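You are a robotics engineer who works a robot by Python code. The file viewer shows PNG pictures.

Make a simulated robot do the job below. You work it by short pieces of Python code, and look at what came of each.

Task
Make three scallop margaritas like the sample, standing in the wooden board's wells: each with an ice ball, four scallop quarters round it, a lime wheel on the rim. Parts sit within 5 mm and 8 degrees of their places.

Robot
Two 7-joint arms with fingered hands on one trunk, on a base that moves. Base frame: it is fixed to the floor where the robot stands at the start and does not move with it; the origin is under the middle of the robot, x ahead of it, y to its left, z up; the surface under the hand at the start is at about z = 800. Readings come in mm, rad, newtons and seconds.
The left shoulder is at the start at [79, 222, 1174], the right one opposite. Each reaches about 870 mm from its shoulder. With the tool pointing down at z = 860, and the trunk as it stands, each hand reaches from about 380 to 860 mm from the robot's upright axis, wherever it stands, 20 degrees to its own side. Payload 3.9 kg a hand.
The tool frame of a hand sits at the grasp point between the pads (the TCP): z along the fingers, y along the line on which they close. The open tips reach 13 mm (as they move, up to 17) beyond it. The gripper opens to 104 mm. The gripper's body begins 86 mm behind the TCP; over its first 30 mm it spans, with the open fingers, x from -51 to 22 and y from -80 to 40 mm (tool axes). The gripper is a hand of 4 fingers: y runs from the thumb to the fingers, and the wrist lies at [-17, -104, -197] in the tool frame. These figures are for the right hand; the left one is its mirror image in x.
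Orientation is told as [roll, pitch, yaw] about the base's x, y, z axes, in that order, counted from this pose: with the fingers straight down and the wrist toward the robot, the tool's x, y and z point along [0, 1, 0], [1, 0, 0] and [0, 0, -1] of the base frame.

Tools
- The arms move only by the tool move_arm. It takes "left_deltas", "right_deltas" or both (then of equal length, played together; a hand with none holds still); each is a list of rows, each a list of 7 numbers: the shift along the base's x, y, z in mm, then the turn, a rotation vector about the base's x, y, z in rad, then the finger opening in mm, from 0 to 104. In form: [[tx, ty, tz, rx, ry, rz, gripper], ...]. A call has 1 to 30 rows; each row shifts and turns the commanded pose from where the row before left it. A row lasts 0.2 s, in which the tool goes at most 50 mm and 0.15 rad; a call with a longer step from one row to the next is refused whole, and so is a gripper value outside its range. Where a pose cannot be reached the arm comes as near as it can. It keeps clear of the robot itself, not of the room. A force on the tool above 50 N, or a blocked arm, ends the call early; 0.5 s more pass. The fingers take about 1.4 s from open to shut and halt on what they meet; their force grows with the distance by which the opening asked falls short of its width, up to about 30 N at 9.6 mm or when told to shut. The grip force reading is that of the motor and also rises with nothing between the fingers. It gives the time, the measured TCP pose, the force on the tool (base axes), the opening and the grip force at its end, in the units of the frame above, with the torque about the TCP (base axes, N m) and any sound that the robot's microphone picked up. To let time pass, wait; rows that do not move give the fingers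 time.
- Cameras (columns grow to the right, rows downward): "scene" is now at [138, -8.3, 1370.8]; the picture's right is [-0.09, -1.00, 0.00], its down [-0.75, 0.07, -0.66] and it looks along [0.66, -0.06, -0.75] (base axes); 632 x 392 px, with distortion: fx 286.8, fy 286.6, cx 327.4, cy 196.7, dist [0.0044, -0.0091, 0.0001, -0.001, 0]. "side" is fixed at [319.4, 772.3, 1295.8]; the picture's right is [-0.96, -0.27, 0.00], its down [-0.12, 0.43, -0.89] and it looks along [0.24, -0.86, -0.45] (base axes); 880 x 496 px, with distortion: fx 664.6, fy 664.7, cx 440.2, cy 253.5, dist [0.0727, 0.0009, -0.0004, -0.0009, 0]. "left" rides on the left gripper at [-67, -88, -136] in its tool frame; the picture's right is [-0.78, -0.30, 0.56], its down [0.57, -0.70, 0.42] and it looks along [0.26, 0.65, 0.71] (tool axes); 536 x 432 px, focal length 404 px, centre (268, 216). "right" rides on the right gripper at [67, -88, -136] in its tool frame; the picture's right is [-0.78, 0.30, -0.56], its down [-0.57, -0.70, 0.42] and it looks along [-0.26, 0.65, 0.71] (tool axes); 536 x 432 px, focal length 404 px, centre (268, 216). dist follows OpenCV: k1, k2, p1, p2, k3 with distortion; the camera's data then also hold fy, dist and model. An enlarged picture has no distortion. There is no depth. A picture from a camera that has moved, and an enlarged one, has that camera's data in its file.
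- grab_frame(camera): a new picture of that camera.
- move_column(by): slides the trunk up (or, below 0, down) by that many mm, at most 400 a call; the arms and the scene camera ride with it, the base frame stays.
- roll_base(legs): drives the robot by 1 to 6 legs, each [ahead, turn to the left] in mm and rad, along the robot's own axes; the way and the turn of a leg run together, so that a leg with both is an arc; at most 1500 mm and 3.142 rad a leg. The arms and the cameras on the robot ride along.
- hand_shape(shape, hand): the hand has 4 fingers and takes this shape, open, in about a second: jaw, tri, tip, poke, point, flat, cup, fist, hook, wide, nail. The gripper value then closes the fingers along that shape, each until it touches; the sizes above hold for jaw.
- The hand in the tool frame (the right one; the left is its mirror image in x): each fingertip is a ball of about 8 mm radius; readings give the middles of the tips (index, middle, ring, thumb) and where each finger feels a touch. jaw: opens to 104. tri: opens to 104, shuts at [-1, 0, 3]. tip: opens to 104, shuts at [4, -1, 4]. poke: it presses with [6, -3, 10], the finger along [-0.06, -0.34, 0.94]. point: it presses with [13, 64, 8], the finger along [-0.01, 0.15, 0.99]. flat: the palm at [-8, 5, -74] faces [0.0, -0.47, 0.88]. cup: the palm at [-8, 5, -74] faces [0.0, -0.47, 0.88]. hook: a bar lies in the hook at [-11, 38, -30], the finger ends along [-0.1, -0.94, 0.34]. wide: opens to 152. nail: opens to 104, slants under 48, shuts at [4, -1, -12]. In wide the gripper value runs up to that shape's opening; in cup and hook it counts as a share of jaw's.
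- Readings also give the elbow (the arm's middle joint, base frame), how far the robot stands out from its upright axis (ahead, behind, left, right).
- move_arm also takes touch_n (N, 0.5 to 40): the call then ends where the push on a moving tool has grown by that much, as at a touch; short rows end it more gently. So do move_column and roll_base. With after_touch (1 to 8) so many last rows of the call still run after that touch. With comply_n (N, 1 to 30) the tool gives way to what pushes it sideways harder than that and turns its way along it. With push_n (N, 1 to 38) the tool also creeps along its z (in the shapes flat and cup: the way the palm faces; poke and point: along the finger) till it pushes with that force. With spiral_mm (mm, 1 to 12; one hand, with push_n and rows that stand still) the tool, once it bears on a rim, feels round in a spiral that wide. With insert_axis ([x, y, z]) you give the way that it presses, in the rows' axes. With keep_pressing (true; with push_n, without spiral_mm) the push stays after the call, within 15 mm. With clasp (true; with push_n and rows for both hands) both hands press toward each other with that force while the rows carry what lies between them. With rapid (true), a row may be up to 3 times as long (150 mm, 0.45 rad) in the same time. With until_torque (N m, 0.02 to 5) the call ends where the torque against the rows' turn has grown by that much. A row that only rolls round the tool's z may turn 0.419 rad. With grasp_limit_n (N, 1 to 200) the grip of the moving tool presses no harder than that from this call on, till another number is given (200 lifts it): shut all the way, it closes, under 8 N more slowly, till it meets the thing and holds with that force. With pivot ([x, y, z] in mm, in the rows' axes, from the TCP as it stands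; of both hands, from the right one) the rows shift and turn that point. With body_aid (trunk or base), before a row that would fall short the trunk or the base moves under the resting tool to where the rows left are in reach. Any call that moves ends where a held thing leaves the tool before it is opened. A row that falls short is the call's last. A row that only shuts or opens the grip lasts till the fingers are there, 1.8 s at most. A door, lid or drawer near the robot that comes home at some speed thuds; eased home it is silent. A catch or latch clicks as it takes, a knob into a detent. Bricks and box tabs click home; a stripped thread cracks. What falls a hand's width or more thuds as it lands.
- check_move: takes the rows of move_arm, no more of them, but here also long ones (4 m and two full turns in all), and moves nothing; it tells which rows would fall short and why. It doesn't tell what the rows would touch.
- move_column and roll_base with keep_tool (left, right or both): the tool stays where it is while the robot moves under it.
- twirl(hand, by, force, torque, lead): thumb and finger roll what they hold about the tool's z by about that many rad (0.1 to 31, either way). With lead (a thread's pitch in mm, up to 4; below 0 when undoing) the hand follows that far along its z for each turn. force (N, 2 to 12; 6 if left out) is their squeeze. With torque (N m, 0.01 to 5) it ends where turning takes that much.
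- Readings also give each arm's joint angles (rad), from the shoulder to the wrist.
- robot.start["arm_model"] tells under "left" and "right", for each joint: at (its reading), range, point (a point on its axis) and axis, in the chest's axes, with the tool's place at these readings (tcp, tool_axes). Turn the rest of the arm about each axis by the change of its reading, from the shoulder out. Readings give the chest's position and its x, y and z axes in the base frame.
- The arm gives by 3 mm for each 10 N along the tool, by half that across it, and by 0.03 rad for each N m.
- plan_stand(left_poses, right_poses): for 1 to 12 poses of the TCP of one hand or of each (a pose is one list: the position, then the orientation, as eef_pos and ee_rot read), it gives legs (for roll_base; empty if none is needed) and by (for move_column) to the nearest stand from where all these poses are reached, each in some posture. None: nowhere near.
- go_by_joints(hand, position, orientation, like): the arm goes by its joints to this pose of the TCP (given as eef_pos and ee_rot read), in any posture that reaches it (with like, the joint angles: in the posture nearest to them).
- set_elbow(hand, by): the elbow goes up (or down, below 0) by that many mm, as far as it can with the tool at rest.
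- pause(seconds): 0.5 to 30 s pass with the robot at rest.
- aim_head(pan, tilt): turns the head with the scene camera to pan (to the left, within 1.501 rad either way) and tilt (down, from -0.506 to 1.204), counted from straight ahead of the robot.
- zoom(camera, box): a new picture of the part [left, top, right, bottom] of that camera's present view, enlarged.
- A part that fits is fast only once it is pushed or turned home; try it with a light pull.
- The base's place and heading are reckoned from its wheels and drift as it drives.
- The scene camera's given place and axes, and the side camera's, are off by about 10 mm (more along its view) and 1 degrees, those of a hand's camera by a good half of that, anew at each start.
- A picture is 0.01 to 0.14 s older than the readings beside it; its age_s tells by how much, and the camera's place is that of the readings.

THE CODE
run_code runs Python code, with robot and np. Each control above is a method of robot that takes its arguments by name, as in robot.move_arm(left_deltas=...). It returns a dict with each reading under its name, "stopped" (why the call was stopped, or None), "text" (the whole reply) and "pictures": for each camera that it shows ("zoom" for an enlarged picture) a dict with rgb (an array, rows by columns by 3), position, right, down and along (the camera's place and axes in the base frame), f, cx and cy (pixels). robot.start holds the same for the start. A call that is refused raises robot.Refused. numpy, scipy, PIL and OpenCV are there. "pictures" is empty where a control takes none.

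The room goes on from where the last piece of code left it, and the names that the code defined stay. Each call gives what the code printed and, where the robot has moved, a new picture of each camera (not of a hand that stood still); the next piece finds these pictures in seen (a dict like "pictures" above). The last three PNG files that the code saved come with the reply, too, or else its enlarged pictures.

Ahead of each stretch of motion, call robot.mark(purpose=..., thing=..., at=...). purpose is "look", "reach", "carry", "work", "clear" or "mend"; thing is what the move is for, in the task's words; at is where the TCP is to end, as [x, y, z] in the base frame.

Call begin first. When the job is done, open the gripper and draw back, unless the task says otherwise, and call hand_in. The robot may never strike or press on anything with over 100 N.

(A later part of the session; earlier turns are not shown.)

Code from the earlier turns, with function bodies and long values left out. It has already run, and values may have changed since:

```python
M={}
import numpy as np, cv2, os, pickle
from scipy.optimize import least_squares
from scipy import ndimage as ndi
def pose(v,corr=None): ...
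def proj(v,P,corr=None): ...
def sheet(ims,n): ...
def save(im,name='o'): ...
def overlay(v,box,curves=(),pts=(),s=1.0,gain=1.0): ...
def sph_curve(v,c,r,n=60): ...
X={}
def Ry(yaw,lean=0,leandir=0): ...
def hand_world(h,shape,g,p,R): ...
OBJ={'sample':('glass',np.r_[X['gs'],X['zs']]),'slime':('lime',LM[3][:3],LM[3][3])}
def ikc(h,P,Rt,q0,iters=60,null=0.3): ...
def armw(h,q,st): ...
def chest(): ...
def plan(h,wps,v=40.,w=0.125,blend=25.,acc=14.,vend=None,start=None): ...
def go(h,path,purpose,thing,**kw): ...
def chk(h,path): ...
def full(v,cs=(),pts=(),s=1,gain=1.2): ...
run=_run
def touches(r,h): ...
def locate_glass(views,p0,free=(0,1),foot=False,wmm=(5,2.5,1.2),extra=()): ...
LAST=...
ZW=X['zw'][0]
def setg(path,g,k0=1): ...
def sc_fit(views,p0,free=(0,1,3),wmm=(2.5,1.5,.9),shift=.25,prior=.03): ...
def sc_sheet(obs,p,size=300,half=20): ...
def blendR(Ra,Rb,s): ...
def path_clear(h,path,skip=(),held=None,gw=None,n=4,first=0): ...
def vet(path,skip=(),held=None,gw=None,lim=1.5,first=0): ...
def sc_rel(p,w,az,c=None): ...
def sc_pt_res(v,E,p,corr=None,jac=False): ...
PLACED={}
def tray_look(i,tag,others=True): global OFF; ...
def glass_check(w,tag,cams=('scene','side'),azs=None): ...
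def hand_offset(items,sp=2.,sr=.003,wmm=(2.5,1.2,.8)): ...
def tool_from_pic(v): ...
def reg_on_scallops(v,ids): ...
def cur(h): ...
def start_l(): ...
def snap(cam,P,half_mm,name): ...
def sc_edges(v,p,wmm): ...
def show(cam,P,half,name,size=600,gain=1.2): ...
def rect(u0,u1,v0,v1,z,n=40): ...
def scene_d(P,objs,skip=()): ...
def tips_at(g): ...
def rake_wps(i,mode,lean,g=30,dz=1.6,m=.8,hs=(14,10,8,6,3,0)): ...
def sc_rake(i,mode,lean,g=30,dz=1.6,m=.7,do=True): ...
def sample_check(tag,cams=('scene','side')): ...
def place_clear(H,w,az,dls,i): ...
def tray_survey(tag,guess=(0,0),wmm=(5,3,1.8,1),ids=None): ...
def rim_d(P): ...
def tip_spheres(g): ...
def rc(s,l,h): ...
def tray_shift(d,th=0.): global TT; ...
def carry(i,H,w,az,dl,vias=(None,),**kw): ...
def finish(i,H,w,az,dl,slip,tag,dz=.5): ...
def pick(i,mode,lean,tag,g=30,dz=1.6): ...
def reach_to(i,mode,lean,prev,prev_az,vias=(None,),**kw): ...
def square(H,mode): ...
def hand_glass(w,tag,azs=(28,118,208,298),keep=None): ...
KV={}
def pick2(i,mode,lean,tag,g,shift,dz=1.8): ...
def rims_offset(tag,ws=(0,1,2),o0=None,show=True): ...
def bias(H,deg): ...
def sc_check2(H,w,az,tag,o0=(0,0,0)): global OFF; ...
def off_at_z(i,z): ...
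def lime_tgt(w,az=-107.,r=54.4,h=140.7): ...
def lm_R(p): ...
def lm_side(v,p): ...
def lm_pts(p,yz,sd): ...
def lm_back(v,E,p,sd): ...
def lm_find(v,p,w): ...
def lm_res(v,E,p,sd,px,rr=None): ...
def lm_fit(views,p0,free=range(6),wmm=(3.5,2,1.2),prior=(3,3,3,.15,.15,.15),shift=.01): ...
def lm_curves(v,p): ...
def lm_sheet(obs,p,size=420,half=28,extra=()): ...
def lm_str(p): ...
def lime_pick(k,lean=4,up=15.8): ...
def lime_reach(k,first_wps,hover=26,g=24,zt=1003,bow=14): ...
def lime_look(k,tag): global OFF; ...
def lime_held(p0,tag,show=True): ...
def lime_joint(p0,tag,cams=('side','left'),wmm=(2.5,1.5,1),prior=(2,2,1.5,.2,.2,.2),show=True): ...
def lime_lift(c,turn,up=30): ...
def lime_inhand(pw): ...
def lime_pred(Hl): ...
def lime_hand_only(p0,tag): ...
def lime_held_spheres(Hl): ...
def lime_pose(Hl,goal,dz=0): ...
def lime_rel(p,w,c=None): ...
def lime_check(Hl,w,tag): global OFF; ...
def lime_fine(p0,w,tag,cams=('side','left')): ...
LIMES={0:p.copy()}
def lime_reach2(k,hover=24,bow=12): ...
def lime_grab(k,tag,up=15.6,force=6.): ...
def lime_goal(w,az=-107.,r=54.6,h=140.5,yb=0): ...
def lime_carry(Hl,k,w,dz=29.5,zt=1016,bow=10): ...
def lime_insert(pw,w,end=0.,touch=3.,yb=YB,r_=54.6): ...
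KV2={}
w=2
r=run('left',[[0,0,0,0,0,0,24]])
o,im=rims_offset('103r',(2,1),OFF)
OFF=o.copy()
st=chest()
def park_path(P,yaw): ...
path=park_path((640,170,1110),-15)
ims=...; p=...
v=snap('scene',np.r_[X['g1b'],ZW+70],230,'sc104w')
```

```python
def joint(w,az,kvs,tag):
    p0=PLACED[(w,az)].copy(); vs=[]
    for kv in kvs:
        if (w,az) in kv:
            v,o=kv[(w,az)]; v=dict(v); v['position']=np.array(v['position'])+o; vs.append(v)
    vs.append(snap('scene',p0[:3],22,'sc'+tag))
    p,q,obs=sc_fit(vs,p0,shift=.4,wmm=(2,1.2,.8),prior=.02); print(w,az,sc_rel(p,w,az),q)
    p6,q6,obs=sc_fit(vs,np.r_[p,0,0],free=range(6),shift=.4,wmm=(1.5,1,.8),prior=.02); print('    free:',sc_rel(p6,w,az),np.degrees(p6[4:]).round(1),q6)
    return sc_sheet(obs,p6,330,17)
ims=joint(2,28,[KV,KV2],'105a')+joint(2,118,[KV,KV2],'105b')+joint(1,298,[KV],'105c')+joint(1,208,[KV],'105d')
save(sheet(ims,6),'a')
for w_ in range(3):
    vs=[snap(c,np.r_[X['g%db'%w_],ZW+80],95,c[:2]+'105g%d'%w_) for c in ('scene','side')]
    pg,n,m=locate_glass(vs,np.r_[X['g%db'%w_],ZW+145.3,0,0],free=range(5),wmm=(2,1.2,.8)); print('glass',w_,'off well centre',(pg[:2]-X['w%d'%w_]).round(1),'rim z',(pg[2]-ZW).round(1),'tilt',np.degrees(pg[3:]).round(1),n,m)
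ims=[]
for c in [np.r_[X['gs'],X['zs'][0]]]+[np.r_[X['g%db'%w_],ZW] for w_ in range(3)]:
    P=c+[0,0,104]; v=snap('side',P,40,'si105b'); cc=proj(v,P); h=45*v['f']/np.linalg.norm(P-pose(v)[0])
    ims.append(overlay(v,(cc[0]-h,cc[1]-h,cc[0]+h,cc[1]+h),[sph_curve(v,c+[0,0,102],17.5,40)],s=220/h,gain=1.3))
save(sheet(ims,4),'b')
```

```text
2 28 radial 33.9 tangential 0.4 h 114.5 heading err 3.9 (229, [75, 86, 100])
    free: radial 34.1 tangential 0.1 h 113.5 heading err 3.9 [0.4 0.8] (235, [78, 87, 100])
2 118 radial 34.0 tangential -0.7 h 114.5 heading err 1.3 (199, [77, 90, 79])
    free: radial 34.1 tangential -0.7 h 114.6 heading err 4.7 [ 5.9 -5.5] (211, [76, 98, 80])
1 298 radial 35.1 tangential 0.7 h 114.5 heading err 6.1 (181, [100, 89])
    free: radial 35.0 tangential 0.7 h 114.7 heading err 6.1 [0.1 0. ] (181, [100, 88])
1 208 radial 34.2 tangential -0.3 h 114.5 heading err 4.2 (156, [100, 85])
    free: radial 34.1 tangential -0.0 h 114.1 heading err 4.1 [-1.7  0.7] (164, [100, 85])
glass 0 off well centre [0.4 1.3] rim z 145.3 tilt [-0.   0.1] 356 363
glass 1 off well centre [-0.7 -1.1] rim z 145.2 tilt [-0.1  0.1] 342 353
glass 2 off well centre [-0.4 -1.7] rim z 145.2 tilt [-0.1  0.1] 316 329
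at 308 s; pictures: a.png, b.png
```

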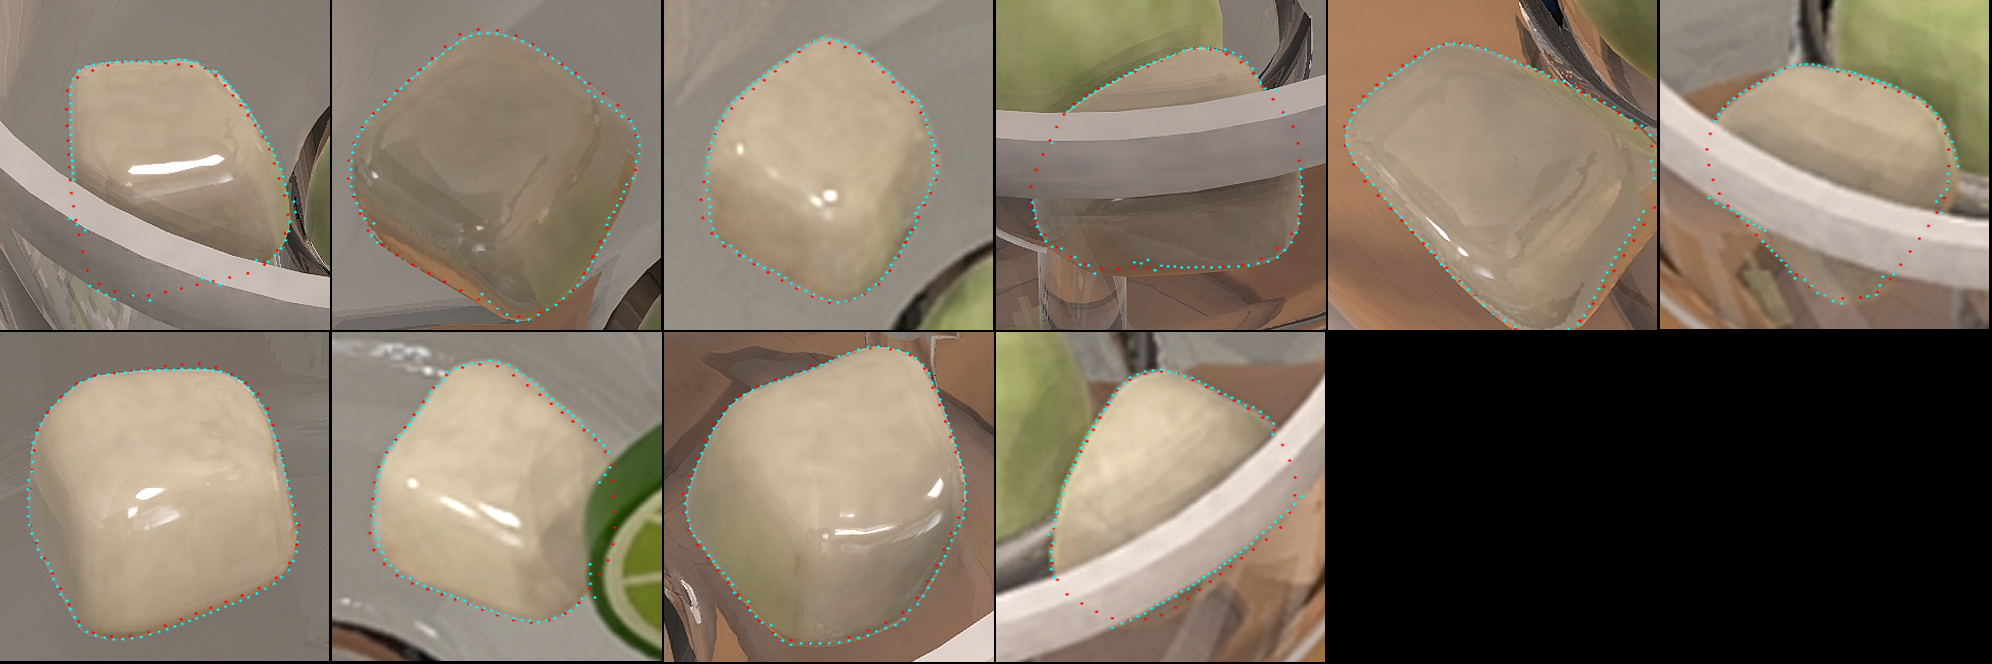

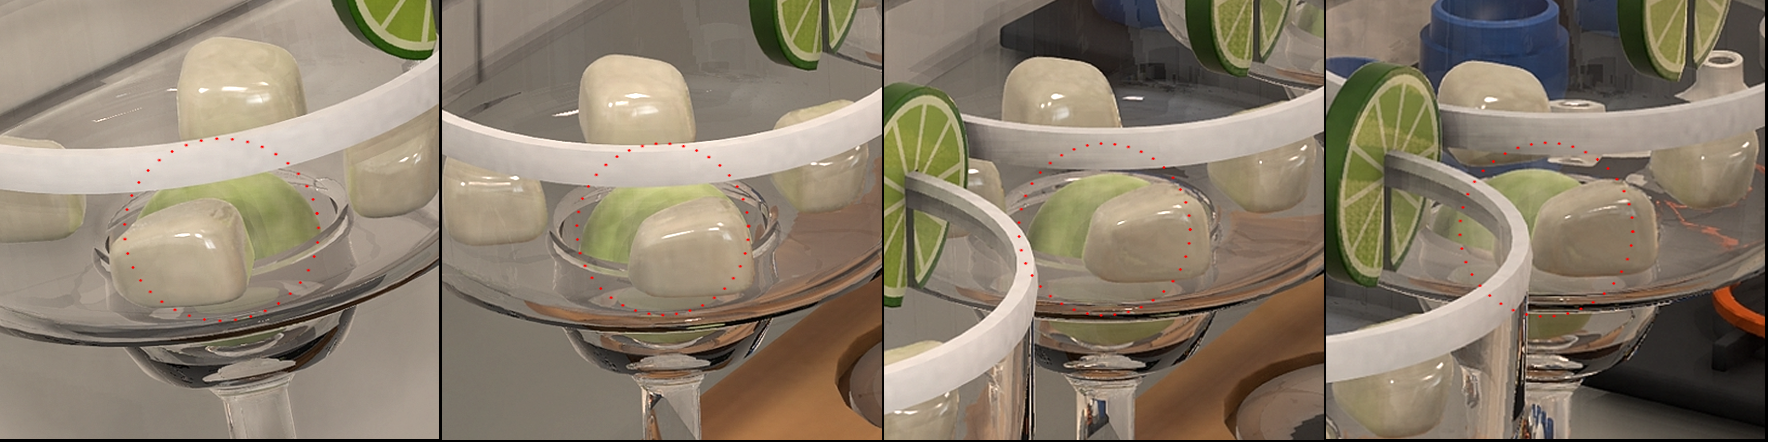

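```python
print([k for k in M if 'g70' in k or 'g104' in k or 'g77' in k][:12])
p0=PLACED[(1,298)].copy()
def prof(v,mask=None,name=''):
    p,q,obs=sc_fit([v],p0,shift=.01,wmm=(2.5,1.5,.9),prior=.01); E=obs[0][1]
    if mask is not None: E=E[mask(E)]
    out=[]
    for dh in np.arange(-2,9.1,1):
        f=lambda x:sc_pt_res(v,E,np.r_[x[:2],p0[2],np.radians(298-91+dh)])-x[2]
        s=least_squares(f,np.r_[p[:2],0],loss='cauchy',f_scale=.15); out.append(round(float(np.sqrt(2*s.cost/len(E))),3))
    print(name,len(E),'best',np.arange(-2,9.1,1)[int(np.argmin(out))],out); return obs,p
v,o=KV[(1,298)]; v=dict(v); v['position']=np.array(v['position'])+o; prof(v,name='hand')
vo=M['scg70']; o1,p1=prof(vo,name='scene before lime')
vn=snap('scene',p0[:3],22,'sc106'); 
def nolime(v):
    def m(E):
        c=v['rgb'].astype(float); g=((c[...,1]>c[...,0]*1.08)&(c[...,1]>c[...,2]*1.3)); d=ndi.distance_transform_edt(~g); return d[E[:,1].round().astype(int),E[:,0].round().astype(int)]>4
    return m
o2,p2=prof(vn,nolime(vn),'scene now')
vsd=snap('side',p0[:3],22,'si106'); o3,p3=prof(vsd,name='side now')
save(sheet(sc_sheet(o1,p1,450,17)+sc_sheet(o2,p1,450,17)+sc_sheet(o3,p1,450,17),3),'a')
```

```text
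['scg70', 'sig70', 'lg77_1', 'lg77_1_28', 'lg77_1_118', 'lg77_1_208', 'lg77_1_298', 'scg104', 'sig104']
hand 100 best 4.0 [0.148, 0.136, 0.126, 0.117, 0.112, 0.096, 0.09, 0.095, 0.1, 0.106, 0.115, 0.126]
scene before lime 100 best 4.0 [0.153, 0.148, 0.139, 0.123, 0.118, 0.108, 0.099, 0.105, 0.108, 0.116, 0.134, 0.145]
scene now 79 best 4.0 [0.166, 0.158, 0.145, 0.125, 0.115, 0.102, 0.085, 0.091, 0.095, 0.107, 0.127, 0.139]
side now 46 best -2.0 [0.183, 0.186, 0.185, 0.183, 0.184, 0.187, 0.191, 0.193, 0.196, 0.2, 0.202, 0.203]
at 308 s; pictures: a.png
```

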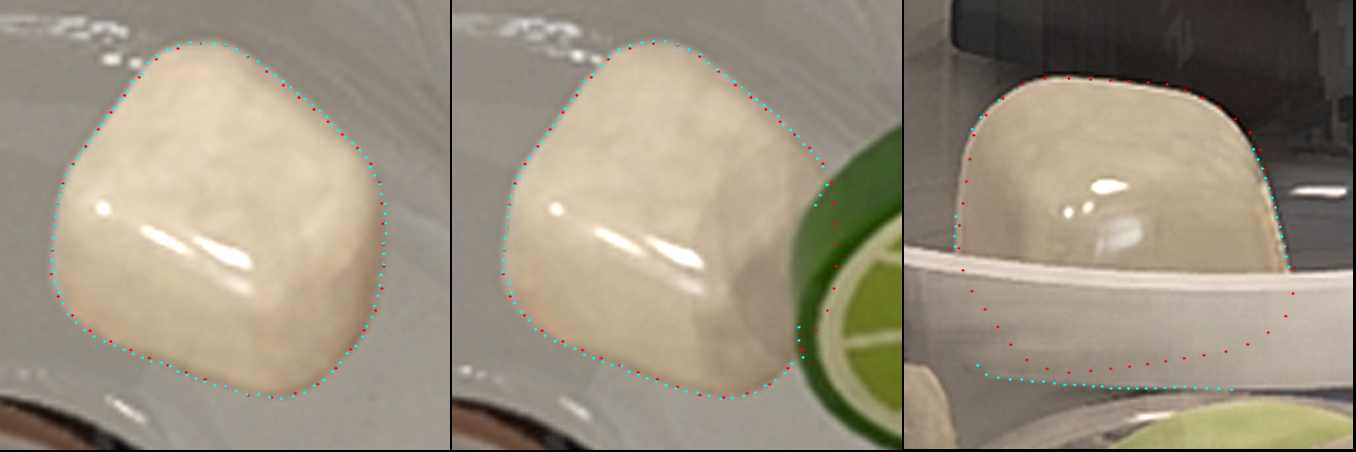

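```python
a=robot.start['pictures']['side']['rgb']; r=robot.grab_frame(camera='side'); b=r['pictures']['side']['rgb']
cr=lambda im:cv2.resize(im[100:496,110:720],None,fx=1.55,fy=1.55,interpolation=cv2.INTER_CUBIC)
save(np.hstack([cr(a),cr(b)]),'a'); print(LAST['left_grip_width'],LAST['right_grip_width'],LAST['left_force'],LAST['right_force'])
```

```text
57.6 40.2 [0.7, 0.2, 0.6] [0.2, 0.3, 0.4]
at 308 s; pictures: a.png
```

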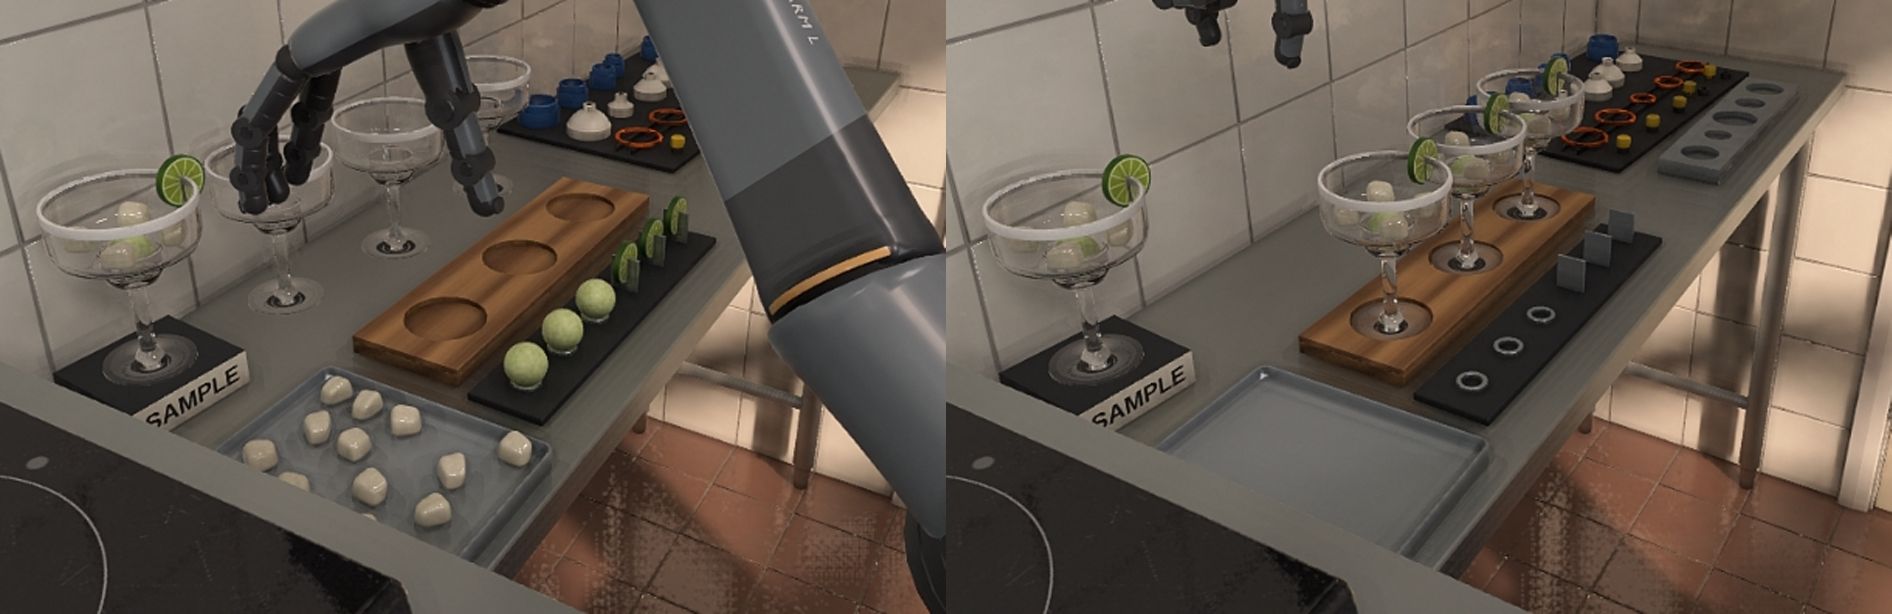

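Request:
hand_in()

```text
Handed in.
```

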